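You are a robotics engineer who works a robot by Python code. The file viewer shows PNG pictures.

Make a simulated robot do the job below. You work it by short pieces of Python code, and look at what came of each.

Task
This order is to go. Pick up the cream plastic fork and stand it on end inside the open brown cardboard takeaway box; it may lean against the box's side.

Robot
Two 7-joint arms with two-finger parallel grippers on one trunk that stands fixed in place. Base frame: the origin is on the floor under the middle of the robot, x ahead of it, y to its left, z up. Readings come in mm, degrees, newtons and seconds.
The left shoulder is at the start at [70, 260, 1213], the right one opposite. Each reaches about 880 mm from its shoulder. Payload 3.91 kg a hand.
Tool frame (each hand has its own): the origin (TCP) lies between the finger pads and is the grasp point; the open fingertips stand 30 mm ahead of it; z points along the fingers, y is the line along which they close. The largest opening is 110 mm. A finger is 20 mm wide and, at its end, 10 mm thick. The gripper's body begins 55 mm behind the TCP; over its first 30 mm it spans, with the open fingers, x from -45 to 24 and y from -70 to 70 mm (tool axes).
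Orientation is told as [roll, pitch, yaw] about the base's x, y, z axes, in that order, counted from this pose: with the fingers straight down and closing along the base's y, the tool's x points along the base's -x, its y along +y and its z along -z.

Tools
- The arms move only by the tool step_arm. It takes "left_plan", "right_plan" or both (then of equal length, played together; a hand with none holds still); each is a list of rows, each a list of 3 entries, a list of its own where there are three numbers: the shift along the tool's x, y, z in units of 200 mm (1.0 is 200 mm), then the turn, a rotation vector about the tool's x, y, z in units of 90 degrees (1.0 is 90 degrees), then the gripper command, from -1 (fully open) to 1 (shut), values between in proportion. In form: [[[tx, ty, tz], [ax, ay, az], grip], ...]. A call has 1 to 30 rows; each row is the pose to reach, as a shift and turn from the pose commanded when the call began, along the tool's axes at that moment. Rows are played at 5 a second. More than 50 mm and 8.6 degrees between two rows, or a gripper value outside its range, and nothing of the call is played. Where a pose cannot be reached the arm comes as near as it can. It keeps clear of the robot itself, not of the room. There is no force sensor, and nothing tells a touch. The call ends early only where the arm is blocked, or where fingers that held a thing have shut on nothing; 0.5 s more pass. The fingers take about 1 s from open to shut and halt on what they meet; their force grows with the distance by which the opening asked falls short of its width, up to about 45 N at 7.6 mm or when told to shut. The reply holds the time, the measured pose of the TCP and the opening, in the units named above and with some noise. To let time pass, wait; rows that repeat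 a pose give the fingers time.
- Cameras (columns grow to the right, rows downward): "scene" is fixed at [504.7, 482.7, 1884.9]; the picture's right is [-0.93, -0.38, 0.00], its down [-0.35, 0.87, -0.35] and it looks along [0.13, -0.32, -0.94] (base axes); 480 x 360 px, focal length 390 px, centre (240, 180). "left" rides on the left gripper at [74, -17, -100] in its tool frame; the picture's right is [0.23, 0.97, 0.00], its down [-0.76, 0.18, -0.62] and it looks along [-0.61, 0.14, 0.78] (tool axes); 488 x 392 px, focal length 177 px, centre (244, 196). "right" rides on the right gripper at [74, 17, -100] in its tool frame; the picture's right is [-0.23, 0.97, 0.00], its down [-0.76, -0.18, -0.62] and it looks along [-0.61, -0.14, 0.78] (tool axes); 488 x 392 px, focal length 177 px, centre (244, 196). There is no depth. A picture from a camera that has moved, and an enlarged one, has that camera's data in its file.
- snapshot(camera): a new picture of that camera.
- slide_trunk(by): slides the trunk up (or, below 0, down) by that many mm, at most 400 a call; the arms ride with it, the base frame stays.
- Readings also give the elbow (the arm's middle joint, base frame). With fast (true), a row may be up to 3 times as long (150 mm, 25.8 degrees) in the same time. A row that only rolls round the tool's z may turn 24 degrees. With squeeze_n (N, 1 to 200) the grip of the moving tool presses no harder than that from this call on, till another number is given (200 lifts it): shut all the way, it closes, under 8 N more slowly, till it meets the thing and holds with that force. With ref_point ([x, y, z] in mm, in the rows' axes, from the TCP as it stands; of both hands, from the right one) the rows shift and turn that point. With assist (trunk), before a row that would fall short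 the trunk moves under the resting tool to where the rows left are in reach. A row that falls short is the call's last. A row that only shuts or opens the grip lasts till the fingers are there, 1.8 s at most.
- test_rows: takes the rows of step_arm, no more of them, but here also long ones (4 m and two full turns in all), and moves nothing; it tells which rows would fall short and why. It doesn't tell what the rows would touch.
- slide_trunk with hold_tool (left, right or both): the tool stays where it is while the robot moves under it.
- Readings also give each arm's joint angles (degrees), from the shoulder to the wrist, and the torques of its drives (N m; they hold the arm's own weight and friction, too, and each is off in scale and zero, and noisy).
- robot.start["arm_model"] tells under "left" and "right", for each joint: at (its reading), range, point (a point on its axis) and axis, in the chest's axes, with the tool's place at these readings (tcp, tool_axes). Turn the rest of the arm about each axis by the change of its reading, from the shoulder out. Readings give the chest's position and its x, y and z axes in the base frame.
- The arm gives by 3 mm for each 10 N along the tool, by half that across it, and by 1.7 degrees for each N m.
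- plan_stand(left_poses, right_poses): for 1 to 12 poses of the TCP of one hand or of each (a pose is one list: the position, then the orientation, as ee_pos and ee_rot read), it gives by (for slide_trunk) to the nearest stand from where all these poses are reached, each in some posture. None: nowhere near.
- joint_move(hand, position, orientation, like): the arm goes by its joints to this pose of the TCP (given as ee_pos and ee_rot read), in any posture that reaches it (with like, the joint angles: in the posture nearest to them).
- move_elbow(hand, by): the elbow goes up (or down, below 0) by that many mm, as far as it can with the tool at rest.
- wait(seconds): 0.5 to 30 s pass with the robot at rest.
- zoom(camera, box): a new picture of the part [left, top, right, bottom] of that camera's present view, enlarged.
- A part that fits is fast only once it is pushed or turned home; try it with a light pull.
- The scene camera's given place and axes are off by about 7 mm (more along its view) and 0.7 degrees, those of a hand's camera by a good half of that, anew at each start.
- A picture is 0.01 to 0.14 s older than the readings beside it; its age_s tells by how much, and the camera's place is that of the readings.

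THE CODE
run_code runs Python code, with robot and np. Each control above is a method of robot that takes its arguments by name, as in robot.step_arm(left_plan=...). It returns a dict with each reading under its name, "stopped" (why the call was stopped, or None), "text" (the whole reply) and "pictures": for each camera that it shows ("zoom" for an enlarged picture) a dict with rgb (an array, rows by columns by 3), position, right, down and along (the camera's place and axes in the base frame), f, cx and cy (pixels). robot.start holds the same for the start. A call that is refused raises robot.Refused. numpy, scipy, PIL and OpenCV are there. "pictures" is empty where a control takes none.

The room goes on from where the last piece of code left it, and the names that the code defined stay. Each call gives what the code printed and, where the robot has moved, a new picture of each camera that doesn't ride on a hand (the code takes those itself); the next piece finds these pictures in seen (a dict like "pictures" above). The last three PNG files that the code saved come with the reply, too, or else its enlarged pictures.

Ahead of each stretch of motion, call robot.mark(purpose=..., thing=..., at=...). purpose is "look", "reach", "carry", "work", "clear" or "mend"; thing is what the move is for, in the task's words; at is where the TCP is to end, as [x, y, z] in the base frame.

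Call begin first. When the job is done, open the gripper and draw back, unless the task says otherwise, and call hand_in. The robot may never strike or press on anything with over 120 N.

Request:
begin()

```text
The code runs in /workdir/runs/start0.
time: 0.0
left_ee_pos: [522.2, 343.1, 1218.1]
left_ee_rot: [0.0, 0.0, 0.0]
left_width: 109.7
left_joint angles: [134.7, -17.5, 113.7, 89.1, 83.7, 42.2, -154.9]
left_joint torques: [19.88, -0.74, -6.97, -4.04, -0.03, -0.03, -0.23]
left_elbow: [340.0, 172.9, 1463.7]
right_ee_pos: [453.6, -60.0, 1267.8]
right_ee_rot: [0.1, -0.2, 0.1]
right_width: 109.9
right_joint angles: [140.2, 6.7, -103.3, 90.7, -83.6, 49.6, 170.8]
right_joint torques: [17.62, 3.2, 5.67, -5.29, -0.17, -0.04, 0.13]
right_elbow: [319.8, -274.8, 1501.1]
trunk travel left (down, up): [-723.0, 217.0]
chest position: [-1.1, 0.2, 1213.7]
chest axes: [[1.0, -0.0002, -0.0002], [0.0002, 1.0, -0.0001], [0.0002, 0.0001, 1.0]]
at 0 s; pictures: scene
```

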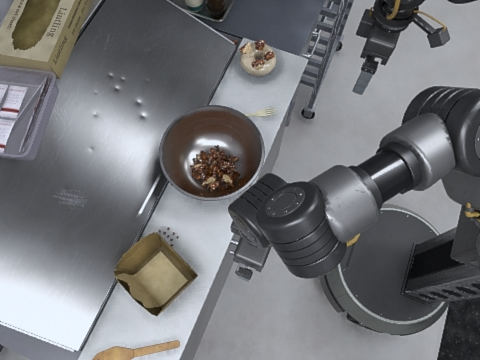

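```python
from PIL import Image
import json
print({k:v for k,v in robot.start.items() if k not in ('pictures','text')})
p=robot.start['pictures']['scene']; print({k:v for k,v in p.items() if k!='rgb'})
def sv(p,name,s=1):
    im=Image.fromarray(np.asarray(p['rgb']).astype(np.uint8))
    if s!=1: im=im.resize((int(im.width*s),int(im.height*s)),Image.LANCZOS)
    im.save(name)
sc=robot.snapshot(camera='scene')['pictures']['scene']
sv(sc,'a.png',2.5)
z1=robot.zoom(camera='scene',box=[220,80,300,140])['pictures']['zoom']; sv(z1,'b.png',2)
z2=robot.zoom(camera='scene',box=[95,220,228,320])['pictures']['zoom']; sv(z2,'c.png',2)
print({k:v for k,v in z1.items() if k!='rgb'}, z1['rgb'].shape)
```

```text
{'stopped': None, 'time': 0.0, 'left_ee_pos': [522.2, 343.1, 1218.1], 'left_ee_rot': [0.0, 0.0, 0.0], 'left_width': 109.7, 'left_joint angles': [134.7, -17.5, 113.7, 89.1, 83.7, 42.2, -154.9], 'left_joint torques': [19.88, -0.74, -6.97, -4.04, -0.03, -0.03, -0.23], 'left_elbow': [340.0, 172.9, 1463.7], 'right_ee_pos': [453.6, -60.0, 1267.8], 'right_ee_rot': [0.1, -0.2, 0.1], 'right_width': 109.9, 'right_joint angles': [140.2, 6.7, -103.3, 90.7, -83.6, 49.6, 170.8], 'right_joint torques': [17.62, 3.2, 5.67, -5.29, -0.17, -0.04, 0.13], 'right_elbow': [319.8, -274.8, 1501.1], 'trunk travel left (down, up)': [-723.0, 217.0], 'chest position': [-1.1, 0.2, 1213.7], 'chest axes': [[1.0, -0.0002, -0.0002], [0.0002, 1.0, -0.0001], [0.0002, 0.0001, 1.0]], 'arm_model': {'left': {'at': [134.68, -17.51, 113.72, 89.11, 83.65, 42.22, -154.89], 'range': [[-66.0, 170.0], [-23.0, 147.0], [-147.0, 147.0], [2.0, 144.0], [-84.0, 84.0], [-115.0, 115.0], [-172.0, 172.0]], 'point': [[69.8, 187.7, 0.1], [69.8, 260.1, 0.1], [146.8, 225.9, 76.2], [341.2, 173.3, 251.0], [475.5, 365.0, 252.9], [522.7, 342.9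, 195.5], [522.7, 342.9, 140.5]], 'axis': [[0.0, -1.0, -0.0001], [-0.7033, 0.0, 0.7109], [-0.6779, 0.3009, -0.6707], [-0.5578, 0.3836, 0.736], [-0.6704, 0.3145, -0.672], [0.4246, 0.9054, 0.0001], [-0.0001, -0.0001, 1.0]], 'slides': [False, False, False, False, False, False, False], 'tcp': [522.7, 342.9, 5.5], 'tool_axes': [[-1.0, 0.0002, -0.0001], [0.0002, 1.0, 0.0001], [0.0001, 0.0001, -1.0]]}, 'right': {'at': [140.19, 6.65, -103.34, 90.68, -83.65, 49.61, 170.84], 'range': [[-66.0, 170.0], [-23.0, 147.0], [-147.0, 147.0], [2.0, 144.0], [-84.0, 84.0], [-115.0, 115.0], [-172.0, 172.0]], 'point': [[69.8, -187.9, 0.1], [69.8, -260.2, 0.1], [142.0, -273.4, 86.7], [318.1, -274.1, 286.9], [394.0, -52.7, 294.3], [452.4, -62.1, 244.1], [452.5, -62.0, 189.1]], 'axis': [[0.0, -1.0, -0.0001], [0.7683, 0.0, -0.6401], [0.6358, -0.1159, 0.7631], [-0.7305, 0.2291, 0.6434], [0.6387, -0.1044, 0.7623], [0.1595, 0.9872, 0.0016], [0.0012, 0.0014, -1.0]], 'slides': [False, False, False, False, False, False, False], 'tcp': [452.6, -61.8, 54.1], 'tool_axes': [[-1.0, 0.0003, -0.0012], [0.0003, 1.0, 0.0014], [0.0012, 0.0014, -1.0]]}}}
{'position': array([ 504.7,  482.7, 1884.9]), 'right': array([-0.9264, -0.3766,  0.    ]), 'down': array([-0.3528,  0.8678, -0.3499]), 'along': array([ 0.1317, -0.3241, -0.9368]), 'f': 390.0, 'cx': 240.0, 'cy': 180.0, 'age_s': 0.04}
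{'position': array([ 504.7,  482.7, 1884.9]), 'right': array([-0.9264, -0.3766,  0.    ]), 'down': array([-0.3528,  0.8678, -0.3499]), 'along': array([ 0.1317, -0.3241, -0.9368]), 'f': 2339.7, 'cx': 120.0, 'cy': 600.0, 'age_s': 0.04} (360, 480, 3)
at 0 s; pictures: a.png, b.png, c.png
```

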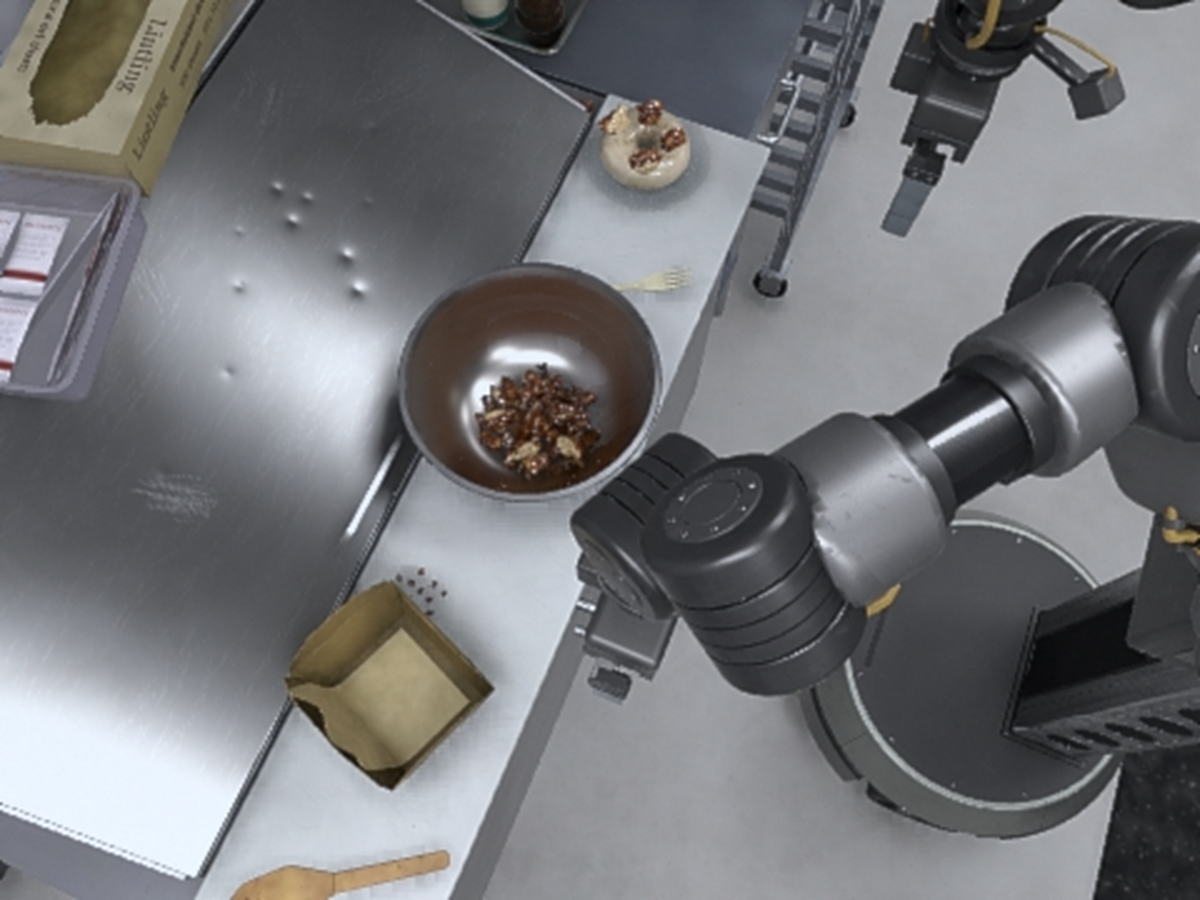

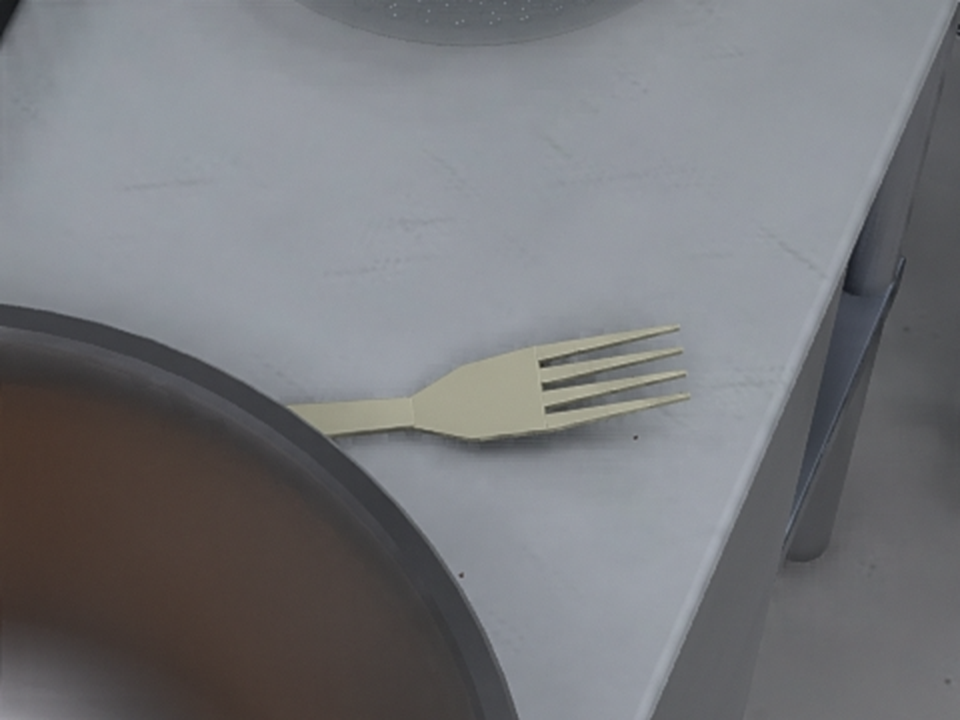

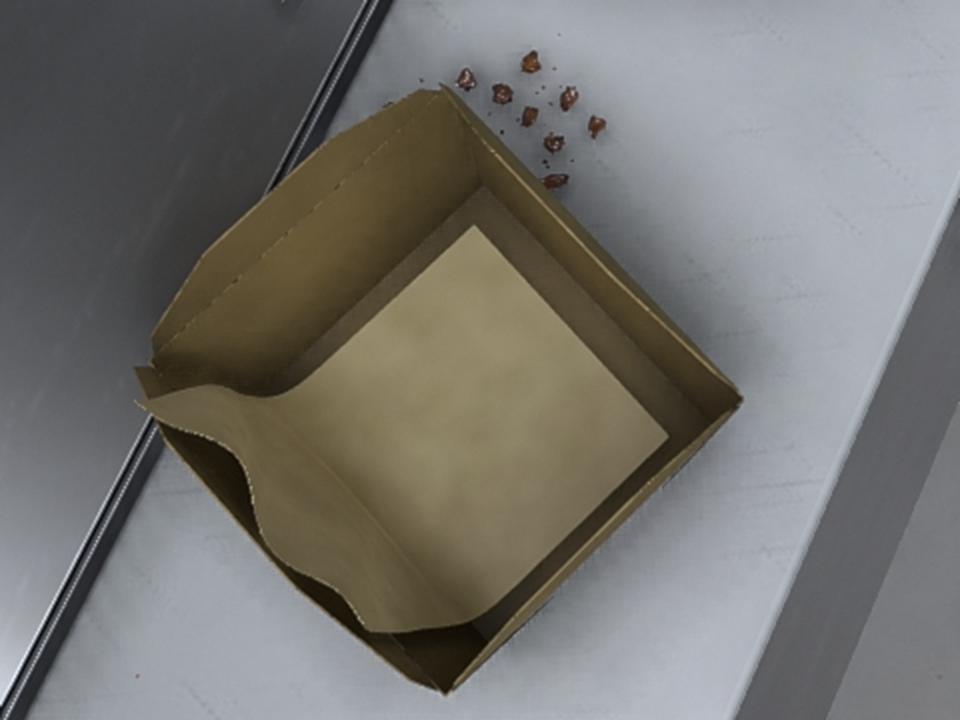

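```python
L0=robot.snapshot(camera='left')['pictures']['left']; sv(L0,'a.png',2.5)
R0=robot.snapshot(camera='right')['pictures']['right']; sv(R0,'b.png',2.5)
for p in (L0,R0): print({k:v for k,v in p.items() if k!='rgb'})
```

```text
{'position': array([ 449.2,  326.2, 1319.3]), 'right': array([-2.271e-01,  9.738e-01,  6.000e-04]), 'down': array([0.7606, 0.1769, 0.6246]), 'along': array([ 0.6082,  0.1423, -0.7809]), 'f': 177.4, 'cx': 244.0, 'cy': 196.0, 'age_s': 0.039}
{'position': array([ 378.9,  -44.2, 1365.6]), 'right': array([0.2262, 0.974 , 0.0021]), 'down': array([ 0.7614, -0.1781,  0.6234]), 'along': array([ 0.6076, -0.1394, -0.7819]), 'f': 177.4, 'cx': 244.0, 'cy': 196.0, 'age_s': 0.028}
at 0 s; pictures: a.png, b.png
```

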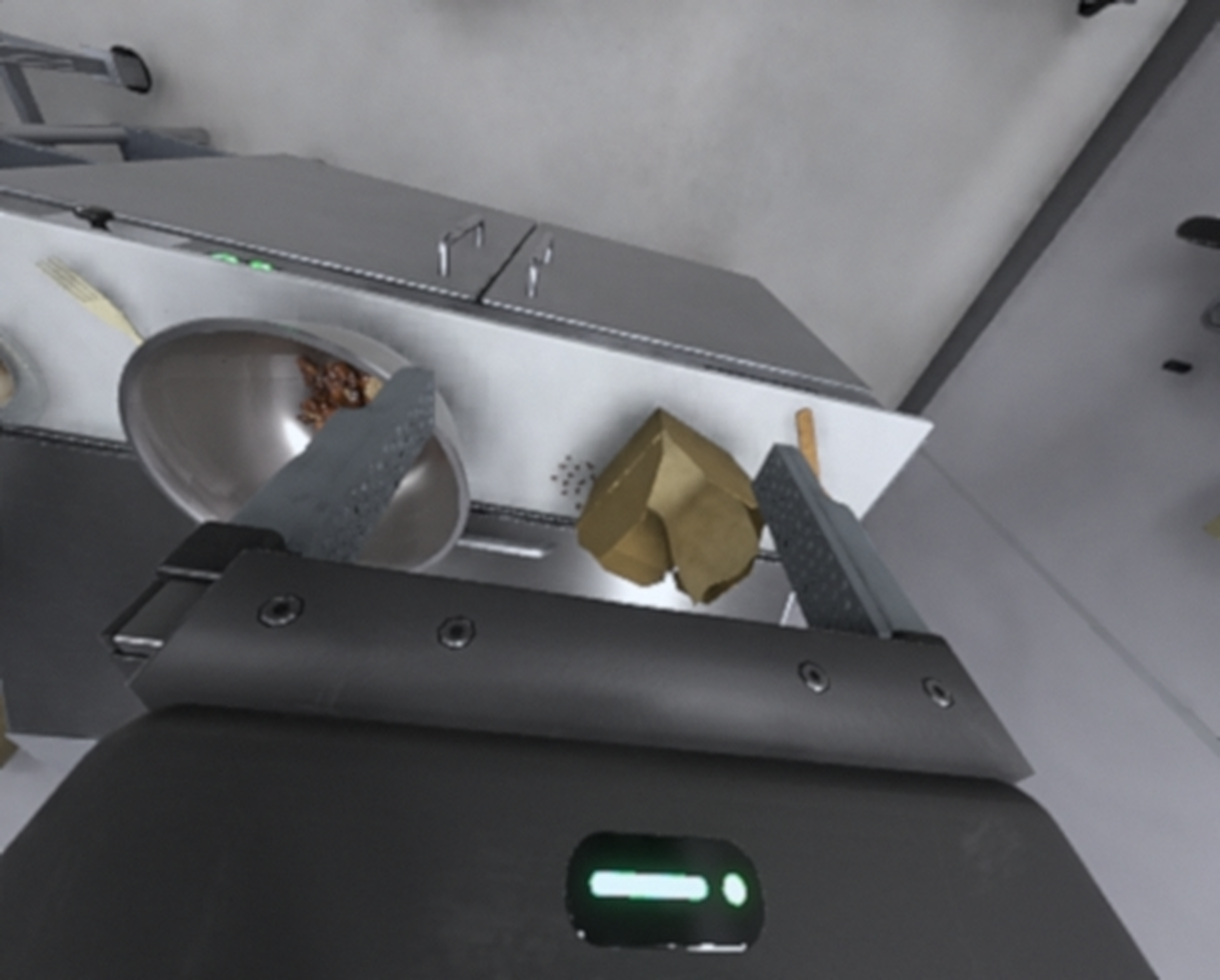

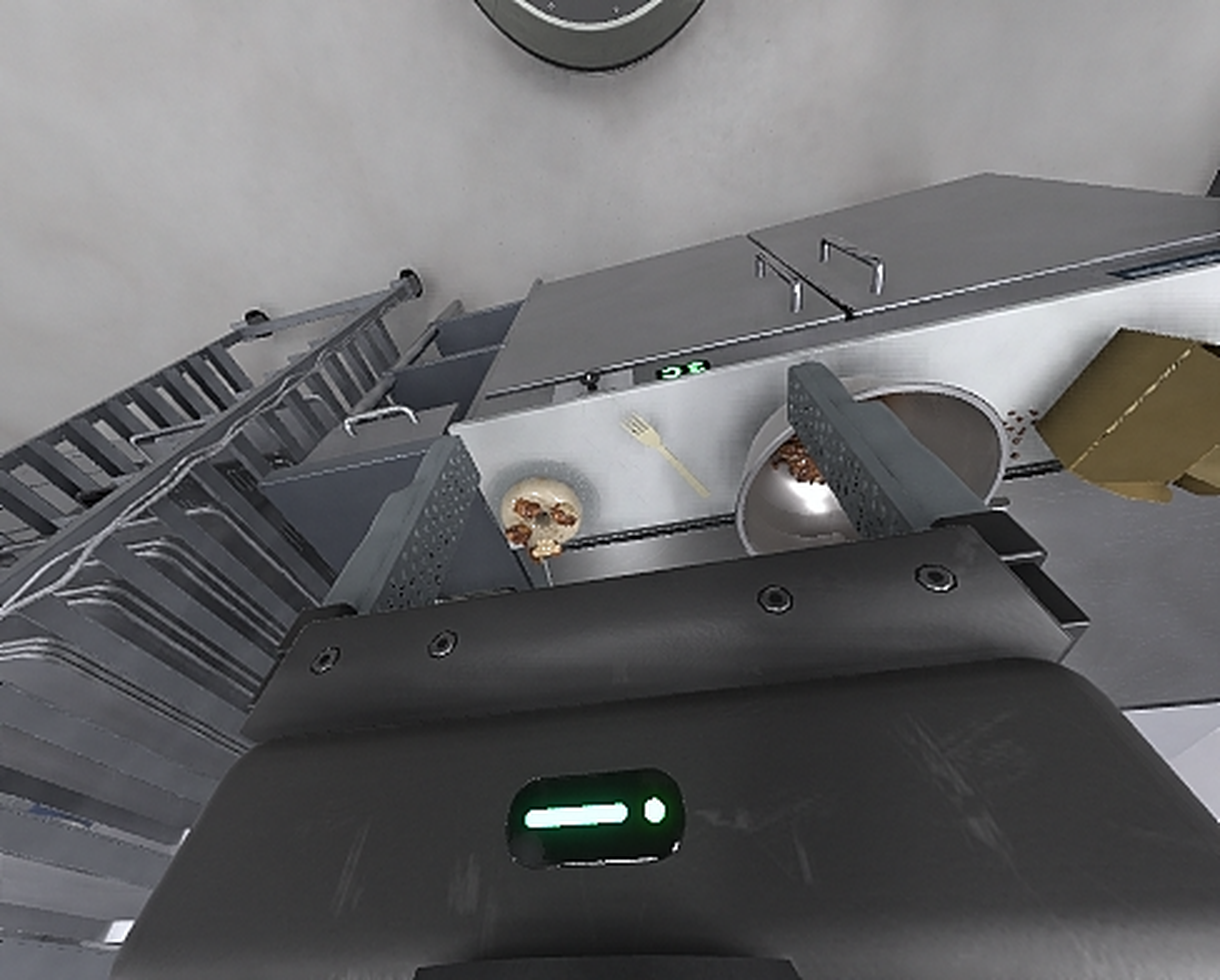

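```python
Rf=robot.zoom(camera='right',box=[226,150,308,216])['pictures']['zoom']; sv(Rf,'a.png',2)
Lb=robot.zoom(camera='left',box=[214,156,330,249])['pictures']['zoom']; sv(Lb,'b.png',2)
Rb=robot.zoom(camera='right',box=[388,122,488,202])['pictures']['zoom']; sv(Rb,'c.png',2)
for p in (Rf,Lb,Rb): print({k:v for k,v in p.items() if k!='rgb'},p['rgb'].shape)
```

```text
{'position': array([ 378.9,  -44.2, 1365.6]), 'right': array([0.2262, 0.974 , 0.0021]), 'down': array([ 0.7614, -0.1781,  0.6234]), 'along': array([ 0.6076, -0.1394, -0.7819]), 'f': 1053.5, 'cx': 107.4, 'cy': 273.2, 'age_s': 0.028} (392, 488, 3)
{'position': array([ 449.2,  326.2, 1319.3]), 'right': array([-2.271e-01,  9.738e-01,  6.000e-04]), 'down': array([0.7606, 0.1769, 0.6246]), 'along': array([ 0.6082,  0.1423, -0.7809]), 'f': 746.2, 'cx': 126.2, 'cy': 168.7, 'age_s': 0.039} (392, 488, 3)
{'position': array([ 378.9,  -44.2, 1365.6]), 'right': array([0.2262, 0.974 , 0.0021]), 'down': array([ 0.7614, -0.1781,  0.6234]), 'along': array([ 0.6076, -0.1394, -0.7819]), 'f': 865.6, 'cx': -702.7, 'cy': 361.9, 'age_s': 0.028} (392, 488, 3)
at 0 s; pictures: a.png, b.png, c.png
```

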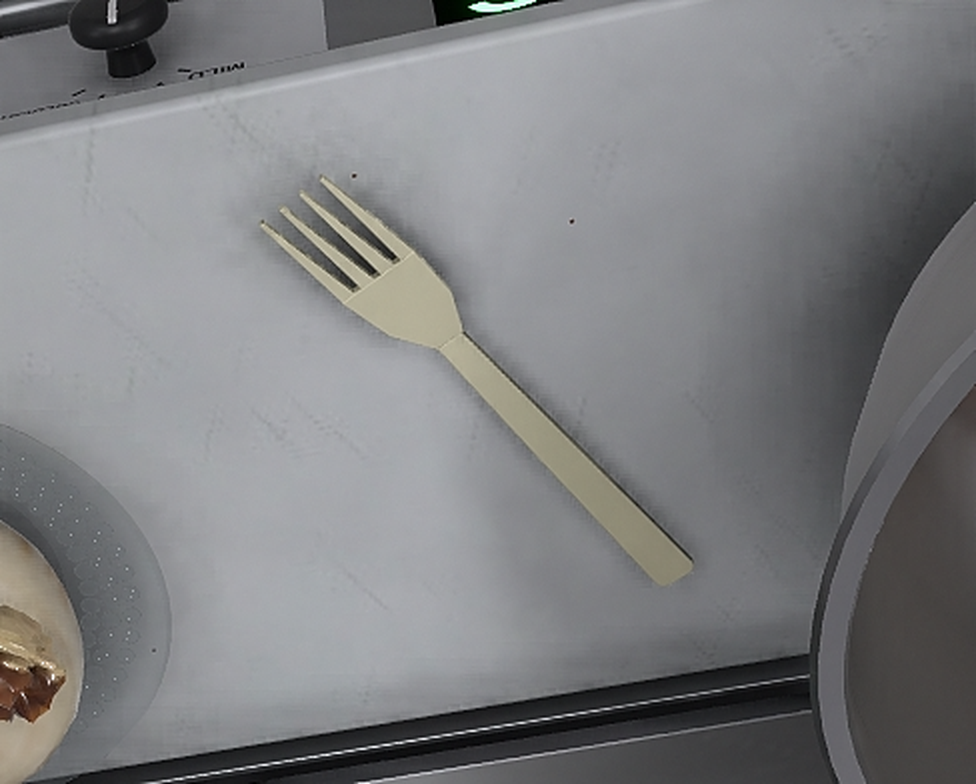

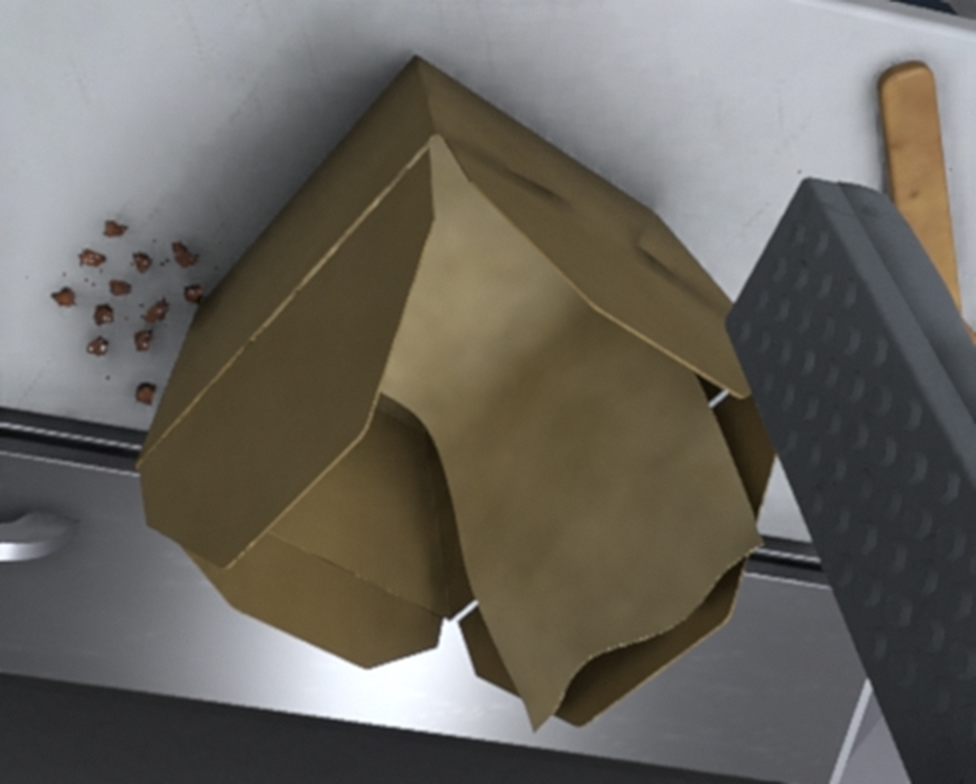

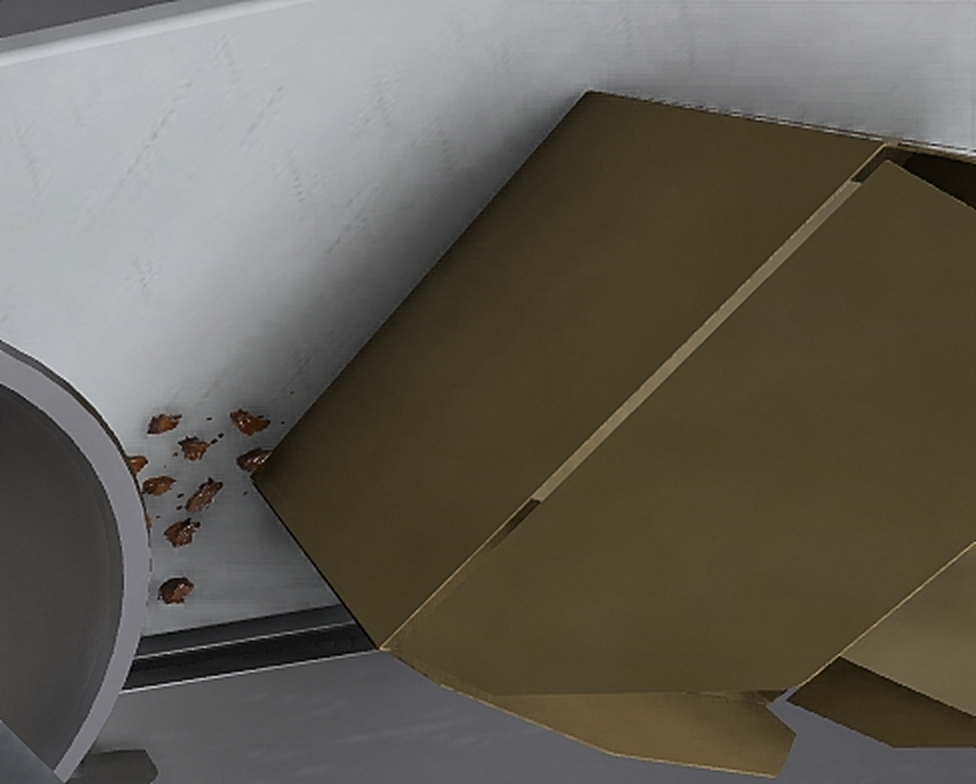

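```python
def ray(p,u,v,s=1):
    u=u/s; v=v/s
    d=np.array(p['along'])+np.array(p['right'])*(u-p['cx'])/p['f']+np.array(p['down'])*(v-p['cy'])/p['f']
    return np.array(p['position'],float),d/np.linalg.norm(d)
def tri(*rs):
    A=np.zeros((3,3));b=np.zeros(3)
    for o,d in rs:
        M=np.eye(3)-np.outer(d,d);A+=M;b+=M@o
    x=np.linalg.solve(A,b)
    return x.round(1),[round(float(np.linalg.norm(np.cross(x-o,d))),1) for o,d in rs]
def onz(r,z):
    o,d=r; return (o+d*(z-o[2])/d[2]).round(1)
def proj(p,X,s=1):
    v=np.array(X,float)-p['position']; z=v@p['along']
    return np.array([p['cx']+p['f']*(v@p['right'])/z,p['cy']+p['f']*(v@p['down'])/z])*s
for n,a,b in [('crumb1',(635,437),(354,176)),('crumb2',(461,575),(571,221)),('t1',(679,326),(262,222)),('t4',(689,396),(322,177)),('neckA',(412,396),(441,349)),('neckB',(414,427),(464,333)),('rootA',(536,346),(345,302)),('rootB',(546,428),(414,252))]:
    print(n,tri(ray(z1,*a,2),ray(Rf,*b,2)))
print('box')
for n,a,b,c in [('crumbA',(597,126),(184,254),(249,421)),('crumbB',(569,97),(115,228),(163,423)),('crumbC',(466,78),(97,346),None),('crumbD',(554,143),(141,262),(193,448)),('rim near',(741,400),(436,137),(886,145)),('rim right',(443,88),(139,466),(383,650)),('rim far',(153,365),(450,620),None),('rim left',(446,692),(735,390),None),('bot near',None,(417,56),(588,92)),('bot right',None,(196,320),(254,478))]:
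    rs=[ray(p,*q,2) for p,q in ((z2,a),(Lb,b),(Rb,c)) if q]
    print(n,tri(*rs))
Lf=robot.zoom(camera='left',box=[0,90,82,156])['pictures']['zoom']; sv(Lf,'a.png',2)
zb=robot.zoom(camera='scene',box=[140,95,287,205])['pictures']['zoom']; sv(zb,'b.png',2)
Rw=robot.zoom(camera='right',box=[270,130,420,250])['pictures']['zoom']; sv(Rw,'c.png',2)
```

```text
crumb1 (array([627.2, -66.5, 913.1]), [0.2, 0.2])
crumb2 (array([652. , -17.2, 912.4]), [0.4, 0.4])
t1 (array([625.9, -89.3, 928.5]), [0.4, 0.4])
t4 (array([617.5, -73.1, 928.1]), [0.1, 0.1])
neckA (array([678.9, -54.3, 917.1]), [0.7, 0.7])
neckB (array([675.9, -47.7, 915.9]), [0.4, 0.4])
rootA (array([655.9, -74.9, 922.8]), [0.5, 0.5])
rootB (array([646.1, -55.9, 921.9]), [0.3, 0.3])
box
crumbA (array([720.8, 359.6, 932.6]), [8.3, 8.2, 4.4])
crumbB (array([733.2, 346.9, 913.1]), [9.2, 2.2, 8.1])
crumbC (array([778.4, 349.6, 916. ]), [1.8, 1.8])
crumbD (array([738.1, 358.9, 915.7]), [1.8, 3.3, 3.2])
rim near (array([631.8, 419.7, 986.3]), [1.2, 2.3, 2.4])
rim right (array([761.8, 366. , 987.7]), [1.3, 2.6, 3.0])
rim far (array([808.3, 479.2, 989. ]), [1.4, 1.4])
rim left (array([682.7, 527.6, 996.6]), [6.8, 6.8])
bot near (array([644.1, 423.1, 916.8]), [1.9, 1.9])
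bot right (array([751.9, 378.5, 920. ]), [4.2, 4.2])
at 0 s; pictures: a.png, b.png, c.png
```

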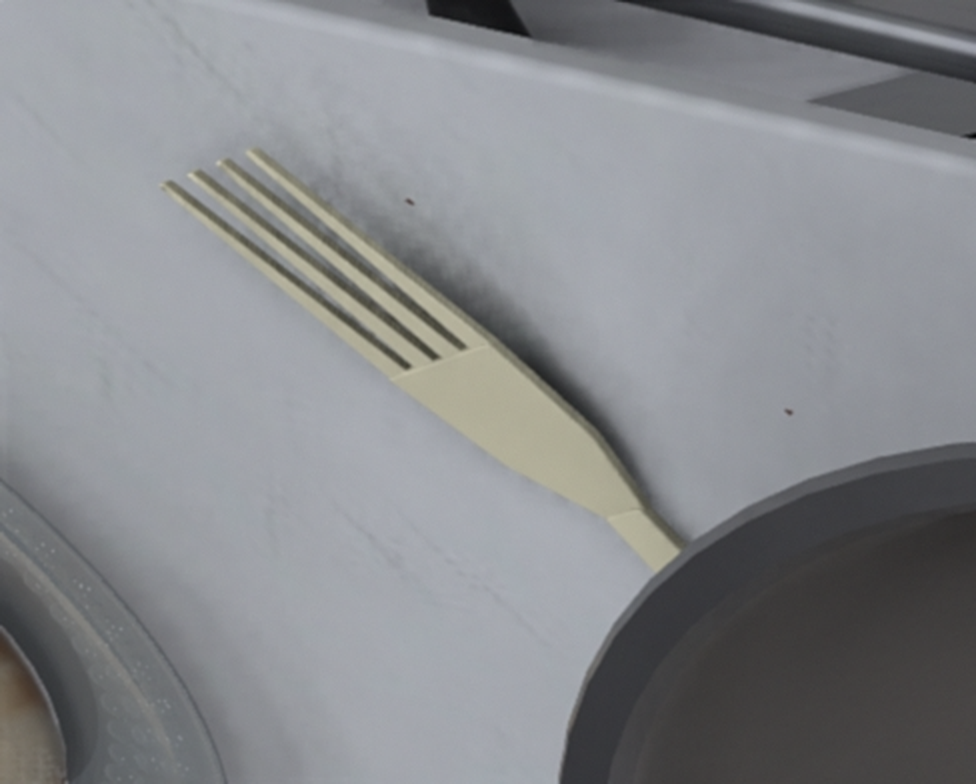

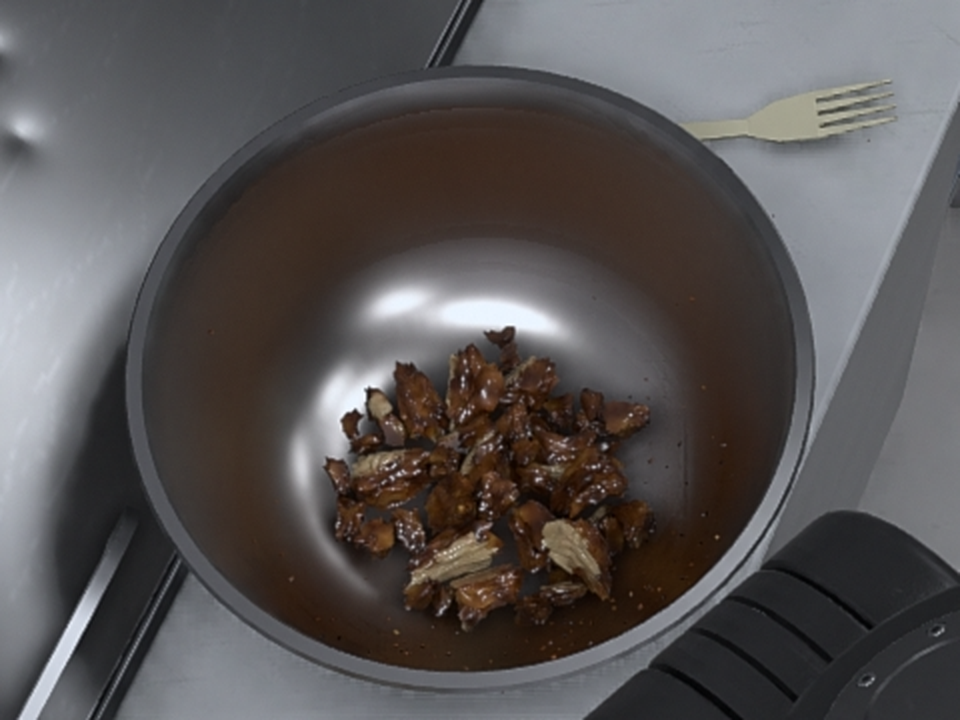

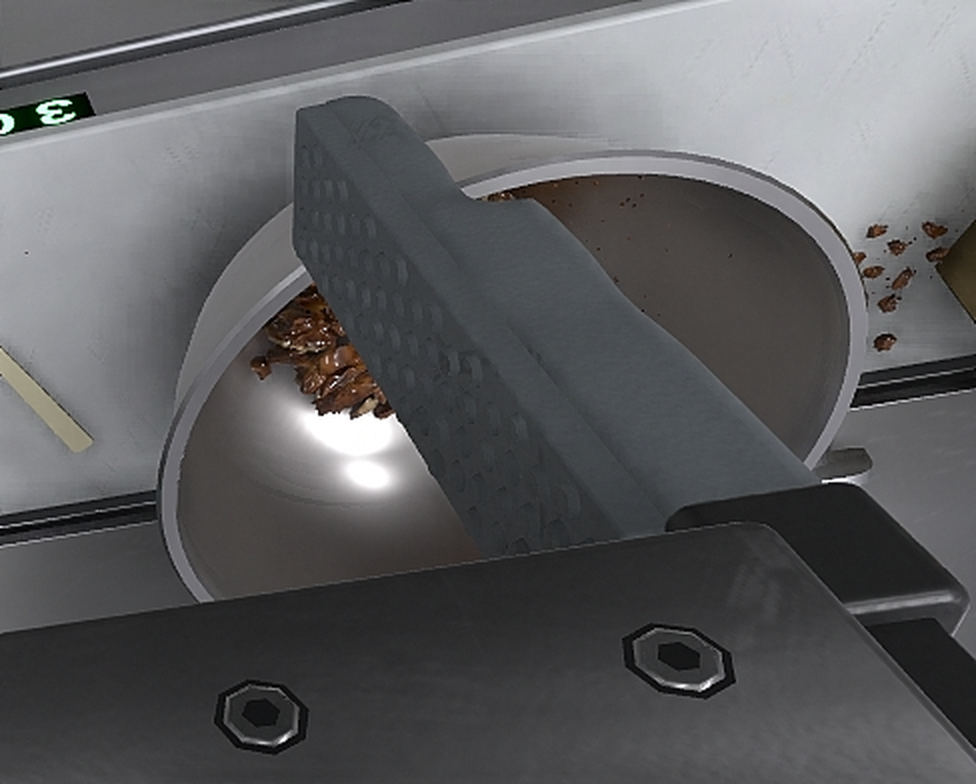

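```python
from scipy.optimize import least_squares
from scipy.spatial.transform import Rotation as Rot
for n,a,b,c in [('crumb1',(635,437),(354,176),(409,202)),('crumb2',(461,575),(571,221),(789,411)),('t1',(679,326),(262,222),(162,184)),('t4',(689,396),(322,177),(250,150)),('neckA',(412,396),(441,349),(607,516)),('neckB',(414,427),(464,333),(640,509))]:
    print(n,tri(ray(z1,*a,2),ray(Rf,*b,2),ray(Lf,*c,2)),tri(ray(Rf,*b,2),ray(Lf,*c,2)))
print('handle end',onz(ray(Rf,660,587,2),916),onz(ray(Rf,694,567,2),916))
rs=[ray(zb,*q,2) for q in [(126,380),(480,65),(815,370),(480,690),(215,178),(690,130),(180,562),(745,562)]]
rs+=[ray(Rw,*q,2) for q in [(158,500),(640,150),(867,320),(195,600),(210,358),(815,470),(800,203)]]
def res(x):
    return [np.linalg.norm(( o+d*(x[2]-o[2])/d[2])[:2]-x[:2])-x[3] for o,d in rs]
f=least_squares(res,[700,150,1020,120]);print(f.x,f.fun.round(1))
# counter edges
for q in [(0,147),(700,5),(0,784),(100,768),(808,654),(171,620),(0,425)]: print(q,onz(ray(Rf,*q,2),913))
# donut
print('donut',tri(ray(sc,648,138,2.5),ray(R0,543,520,2.5)))
# box flaps
for n,a,b in [('flapR1',(715,368),(433,215)),('flapFarR a',(205,257),(368,667)),('flapFarR b',(330,140),(234,606)),('flapFarR c',(151,338),(438,646)),('paper tip',(136,402),(535,730)),('paper tip2',(366,630),(762,544)),('paperfold',(290,392),(405,400))]:
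    print(n,tri(ray(z2,*a,2),ray(Lb,*b,2)))
for q in [(476,224),(669,435),(485,187),(710,425),(490,610),(290,392)]: print(q,onz(ray(z2,*q,2),916))
```

```text
crumb1 (array([625.2, -65.2, 923.1]), [3.8, 3.3, 4.3]) (array([623.6, -66.1, 925.9]), [3.2, 3.2])
crumb2 (array([650.1, -16.9, 921.1]), [3.6, 3.2, 4.4]) (array([648.2, -17.8, 924.2]), [3.1, 3.1])
t1 (array([623.9, -87.4, 938.7]), [3.6, 3.6, 4.4]) (array([622.4, -88.2, 941.2]), [3.5, 3.5])
t4 (array([615.5, -71.6, 938. ]), [3.7, 3.3, 4.2]) (array([614. , -72.5, 940.7]), [3.1, 3.1])
neckA (array([676.7, -53.5, 925.5]), [3.1, 3.4, 4.0]) (array([674.5, -53.9, 928.3]), [3.2, 3.2])
neckB (array([673.6, -46.9, 925.1]), [3.6, 3.5, 4.5]) (array([671.6, -47.6, 928. ]), [3.4, 3.4])
handle end [770.4  -7.4 916. ] [765.4   2.4 916. ]
[ 716.74816453  140.27253879 1024.19160413  127.58684199] [ 0.2  0.5  0.  -1.2 -0.7  1.1  1.6 -0.2 -0.7  1.2 -0.5 -1.5  0.7  0.6
 -1.2]
(0, 147) [ 600.2 -147.2  913. ]
(700, 5) [602.   18.6 913. ]
(0, 784) [ 805.2 -208.7  913. ]
(100, 768) [ 805.5 -177.6  913. ]
(808, 654) [807.8  31.7 913. ]
(171, 620) [ 753.7 -143.   913. ]
(0, 425) [ 678.  -170.6  913. ]
donut (array([ 727. , -212. ,  956.6]), [3.0, 3.0])
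flapR1 (array([ 640.2,  416.7, 1012.7]), [0.0, 0.0])
flapFarR a (array([ 797.,  445., 1024.]), [1.0, 1.0])
flapFarR b (array([ 777.8,  398.5, 1025. ]), [1.1, 1.1])
flapFarR c (array([ 808. ,  472.9, 1001.7]), [0.6, 0.6])
paper tip (array([ 787.7,  491.6, 1046.5]), [0.3, 0.3])
paper tip2 (array([ 697.1,  522.3, 1047.7]), [1.2, 1.2])
paperfold (array([792.1, 468. , 897.3]), [3.1, 3.1])
(476, 224) [751.8 396.  916. ]
(669, 435) [660.4 435.4 916. ]
(485, 187) [754.6 383.3 916. ]
(710, 425) [649.  427.2 916. ]
(490, 610) [691.4 508.5 916. ]
(290, 392) [784.9 470.7 916. ]
at 0 s; pictures: none, as the robot has not moved
```

```python
g=robot.zoom(camera='scene',box=[330,0,470,105])['pictures']['zoom']; sv(g,'a.png',2)
Lt1=robot.zoom(camera='left',box=[80,135,204,235])['pictures']['zoom']; sv(Lt1,'b.png',2)
Lt2=robot.zoom(camera='left',box=[280,168,404,268])['pictures']['zoom']; sv(Lt2,'c.png',2)
R0m=np.diag([-1.,1,-1])
def rot2m(r): return Rot.from_euler('xyz',r,degrees=True).as_matrix()@R0m
def m2rot(M): return Rot.from_matrix(M@R0m).as_euler('xyz',degrees=True)
AM=robot.start['arm_model']
def fk(q,hand='left',chest=np.array([-1.1,0.2,1213.7]),pts=False):
    m=AM[hand]; R=np.eye(3); t=np.zeros(3); P=[]
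    for i in range(7):
        p=np.array(m['point'][i]); a=np.array(m['axis'][i]); a=a/np.linalg.norm(a)
        P.append(R@p+t+chest)
        Ri=Rot.from_rotvec(a*np.radians(q[i]-m['at'][i])).as_matrix()
        t=t+R@(p-Ri@p); R=R@Ri
    T=R@np.array(m['tcp'])+t+chest; M=R@np.array(m['tool_axes']).T
    return (T,M,P) if pts else (T,M)
for e in (2,10,20,30,45,60,90,120):
    q=list(AM['left']['at']); q[3]=e
    out=[]
    for q5 in (-84,-40,0,40,84):
        q[4]=q5
        T,M,P=fk(q,pts=True); out.append(round(np.linalg.norm(P[5]-P[1])))
    print(e,out)
```

```text
2 [624, 673, 689, 673, 624]
10 [626, 675, 691, 675, 626]
20 [625, 672, 688, 672, 625]
30 [619, 665, 681, 665, 619]
45 [602, 645, 660, 645, 602]
60 [576, 615, 628, 615, 576]
90 [497, 524, 533, 524, 497]
120 [390, 399, 402, 399, 390]
at 0 s; pictures: a.png, b.png, c.png
```

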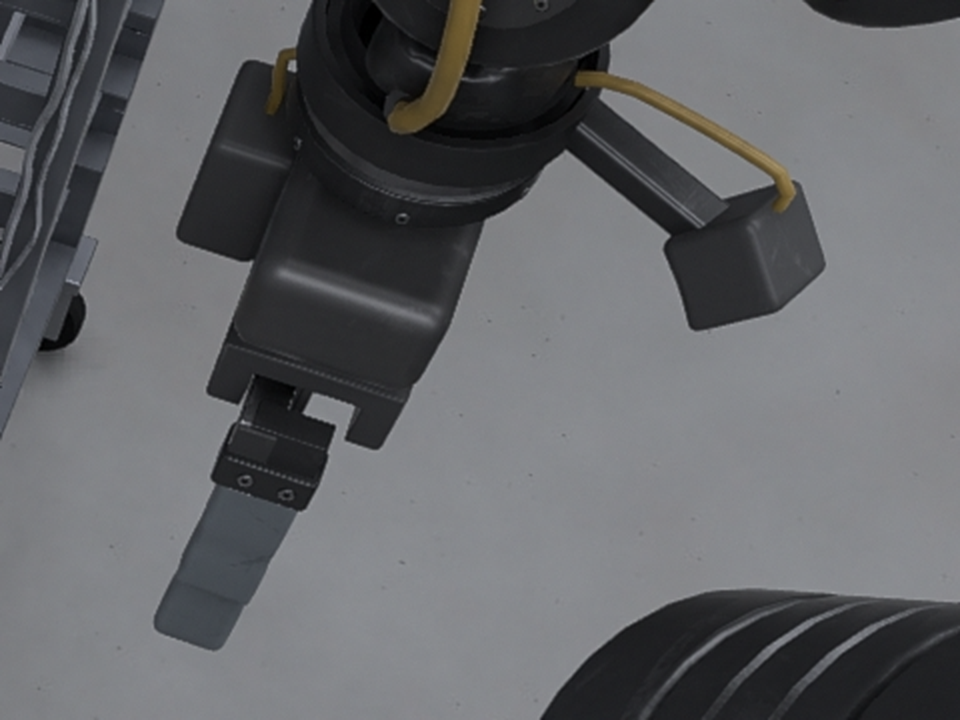

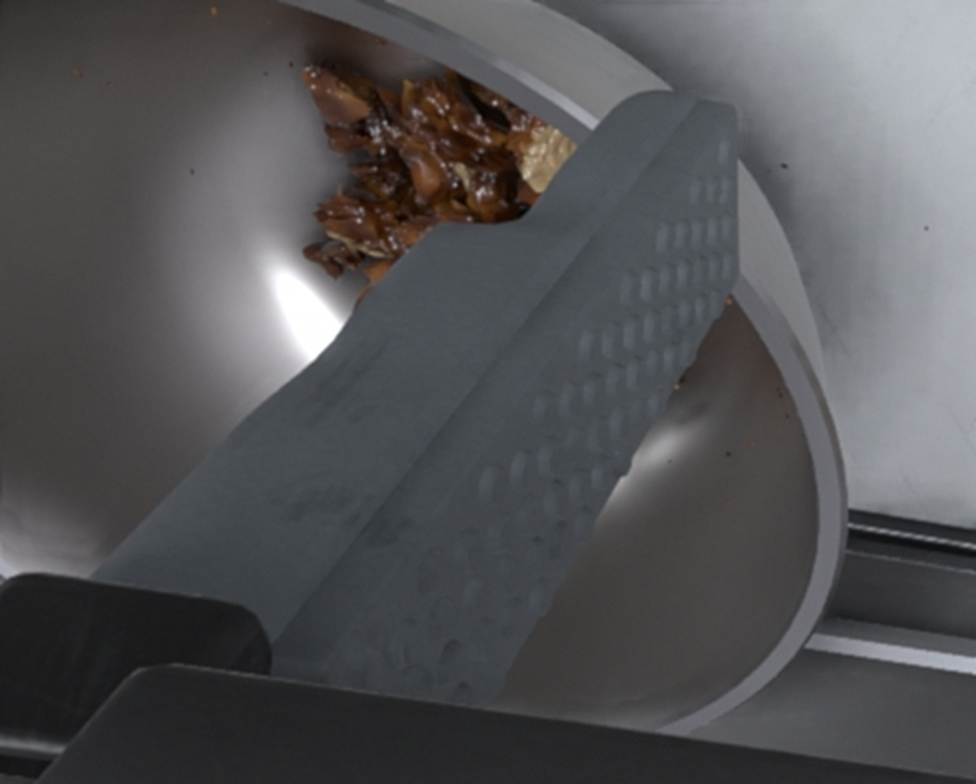

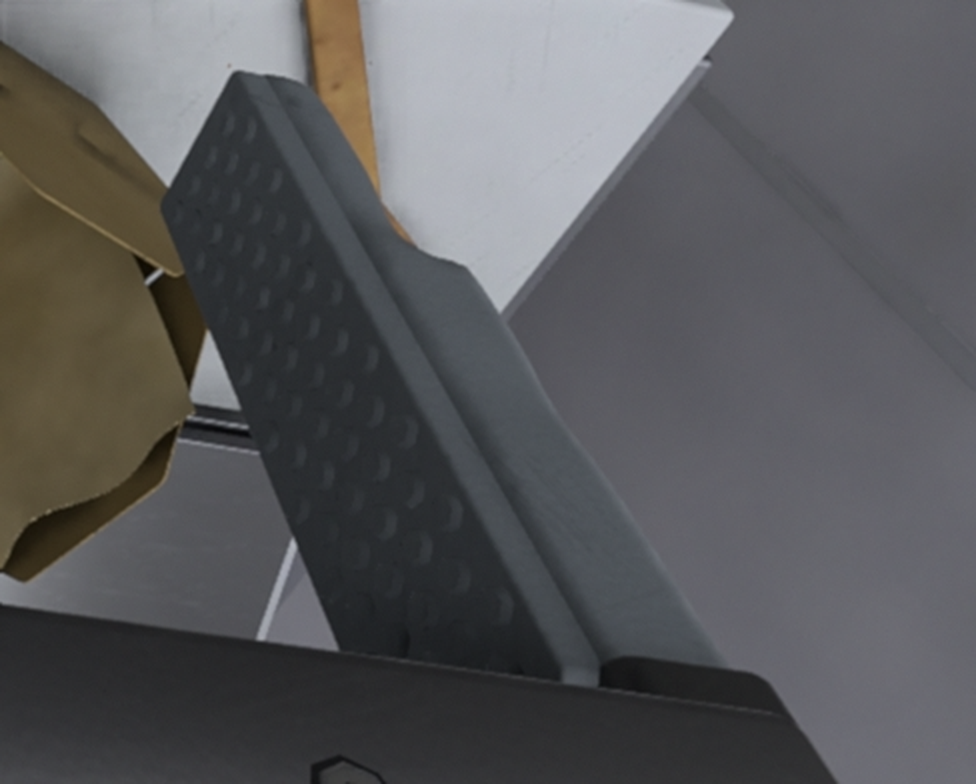

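```python
def toolcam(p,T,M):
    q=dict(p); q['position']=M.T@(p['position']-T)
    for k in ('right','down','along'): q[k]=M.T@p[k]
    return q
def onax(r,ax,val):
    o,d=r; return (o+d*(val-o[ax])/d[ax]).round(1)
TL=np.array(robot.start['left_ee_pos']); ML=rot2m(robot.start['left_ee_rot'])
TR=np.array(robot.start['right_ee_pos']); MR=rot2m(robot.start['right_ee_rot'])
c1=toolcam(Lt1,TL,ML); c2=toolcam(Lt2,TL,ML); c0=toolcam(L0,TL,ML)
print(c1['position'],toolcam(R0,TR,MR)['position'])
for c in (c0,c1,c2): c['position']=np.array([74,-17,-100.])
for q in [(735,103),(739,277)]: print(onax(ray(c1,*q,2),1,-55),onax(ray(c1,*q,2),2,30))
for q in [(234,72),(162,205)]: print(onax(ray(c2,*q,2),1,55),onax(ray(c2,*q,2),2,30))
for q in [(245,548),(945,637),(130,685),(1032,772)]: print('body',onax(ray(c0,*q,2.5),0,24))
cg=toolcam(g,TR,MR)
for q in [(208,392),(378,448),(406,398),(226,340)]: print('rail',onax(ray(cg,*q,2),1,55))
for q in [(177,235),(250,260),(245,62)]: print('sidebox',onax(ray(cg,*q,2),2,-75),onax(ray(cg,*q,2),2,-120))
for q in [(692,330),(776,310),(825,265),(797,182),(665,243)]: print('cam',onax(ray(cg,*q,2),1,17))
for i in range(3):
    r=robot.snapshot(camera='left'); print({k:v for k,v in r.items() if k not in('pictures',)}, r['pictures']['left']['position'])
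```

```text
[  73.   -16.9 -101.2] [ 74.3304694   16.1014747  -98.03210612]
[  9.9 -55.   23.4] [  6.5 -57.   30. ]
[ -9.5 -55.   23.8] [-13.7 -56.9  30. ]
[ 8.  55.  26.1] [ 5.9 57.2 30. ]
[-10.4  55.   25.9] [-13.2  57.3  30. ]
body [ 24.  -52.5 -60.9]
body [ 24.   51.  -58.4]
body [ 24.  -52.1 -78.7]
body [ 24.   50.5 -78.1]
rail [-21.9  55.  -52. ]
rail [ 22.8  55.  -51.6]
rail [ 22.7  55.  -71.3]
rail [-23.2  55.  -71.4]
sidebox [-43.6  31.7 -75. ] [ -44.5   74.3 -120. ]
sidebox [-24.5  32.3 -75. ] [ -27.    74.8 -120. ]
sidebox [-42.8 -28.7 -75. ] [ -43.7   18.9 -120. ]
cam [ 81.5  17.  -80.5]
cam [ 95.4  17.  -94.2]
cam [  98.5   17.  -111.2]
cam [  81.9   17.  -131.2]
cam [  64.2   17.  -103.6]
{'stopped': None, 'text': 'taken', 'taken': ''} [ 449.2  326.2 1319.3]
{'stopped': None, 'text': 'taken', 'taken': ''} [ 449.2  326.2 1319.3]
{'stopped': None, 'text': 'taken', 'taken': ''} [ 449.2  326.2 1319.3]
at 0 s; pictures: none, as the robot has not moved
```

```python
Rt1=robot.zoom(camera='right',box=[84,163,208,263])['pictures']['zoom']; sv(Rt1,'a.png',2)
Rt2=robot.zoom(camera='right',box=[284,135,408,235])['pictures']['zoom']; sv(Rt2,'b.png',2)
def unit(v): v=np.array(v,float); return v/np.linalg.norm(v)
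def toolM(a,n,al):
    al=np.radians(al); z=np.sin(al)*a-np.cos(al)*n; x=-np.cos(al)*a-np.sin(al)*n
    return np.column_stack([x,np.cross(z,x),z])
up=np.array([0,0,1.])
a0=unit([147,78.5,0]); CORN=np.array([10,0,30.])
nA=unit([0.926,-0.377,0])
for al in (35,40,45,50):
    Mg=toolM(a0,up,al); Tg=np.array([659,-60,915.])-Mg@CORN
    le=np.radians(12); ap=-(np.cos(le)*up+np.sin(le)*nA); npl=-np.cos(le)*nA+np.sin(le)*up
    Mp=toolM(ap,npl,al); Tp=np.array([757,428,917.])-ap*123-Mp@CORN
    print(al,Tg.round(),m2rot(Mg).round(),Tp.round(),m2rot(Mp).round())
    print(robot.plan_stand(left_poses=[list(Tg)+list(m2rot(Mg)),list(Tp)+list(m2rot(Mp))])['text'])
print('rack wheel',onz(ray(sc,770,285,2.5),30),onz(ray(R0,410,283,2.5),30),onz(ray(R0,255,320,2.5),30))
print('flapB',tri(ray(Lb,228,567,2),ray(Rb,787,692,2)))
```

```text
35 [651. -64. 945.] [  0. -35.  28.] [ 755.  429. 1052.] [  0.  43. 158.]
by: 0.0
40 [649. -65. 944.] [  0. -40.  28.] [ 756.  428. 1055.] [  0.  38. 158.]
by: 0.0
45 [647. -67. 943.] [  0. -45.  28.] [ 758.  428. 1057.] [  0.  33. 158.]
by: 0.0
50 [644. -68. 942.] [  0. -50.  28.] [ 759.  427. 1059.] [  0.  28. 158.]
by: 0.0
rack wheel [ 567.9 -651.5   30. ] [ 565.7 -660.5   30. ] [  554.8 -1155.4    30. ]
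flapB (array([ 724.2,  384.5, 1058.2]), [2.1, 2.1])
at 0 s; pictures: scene, a.png, b.png
```

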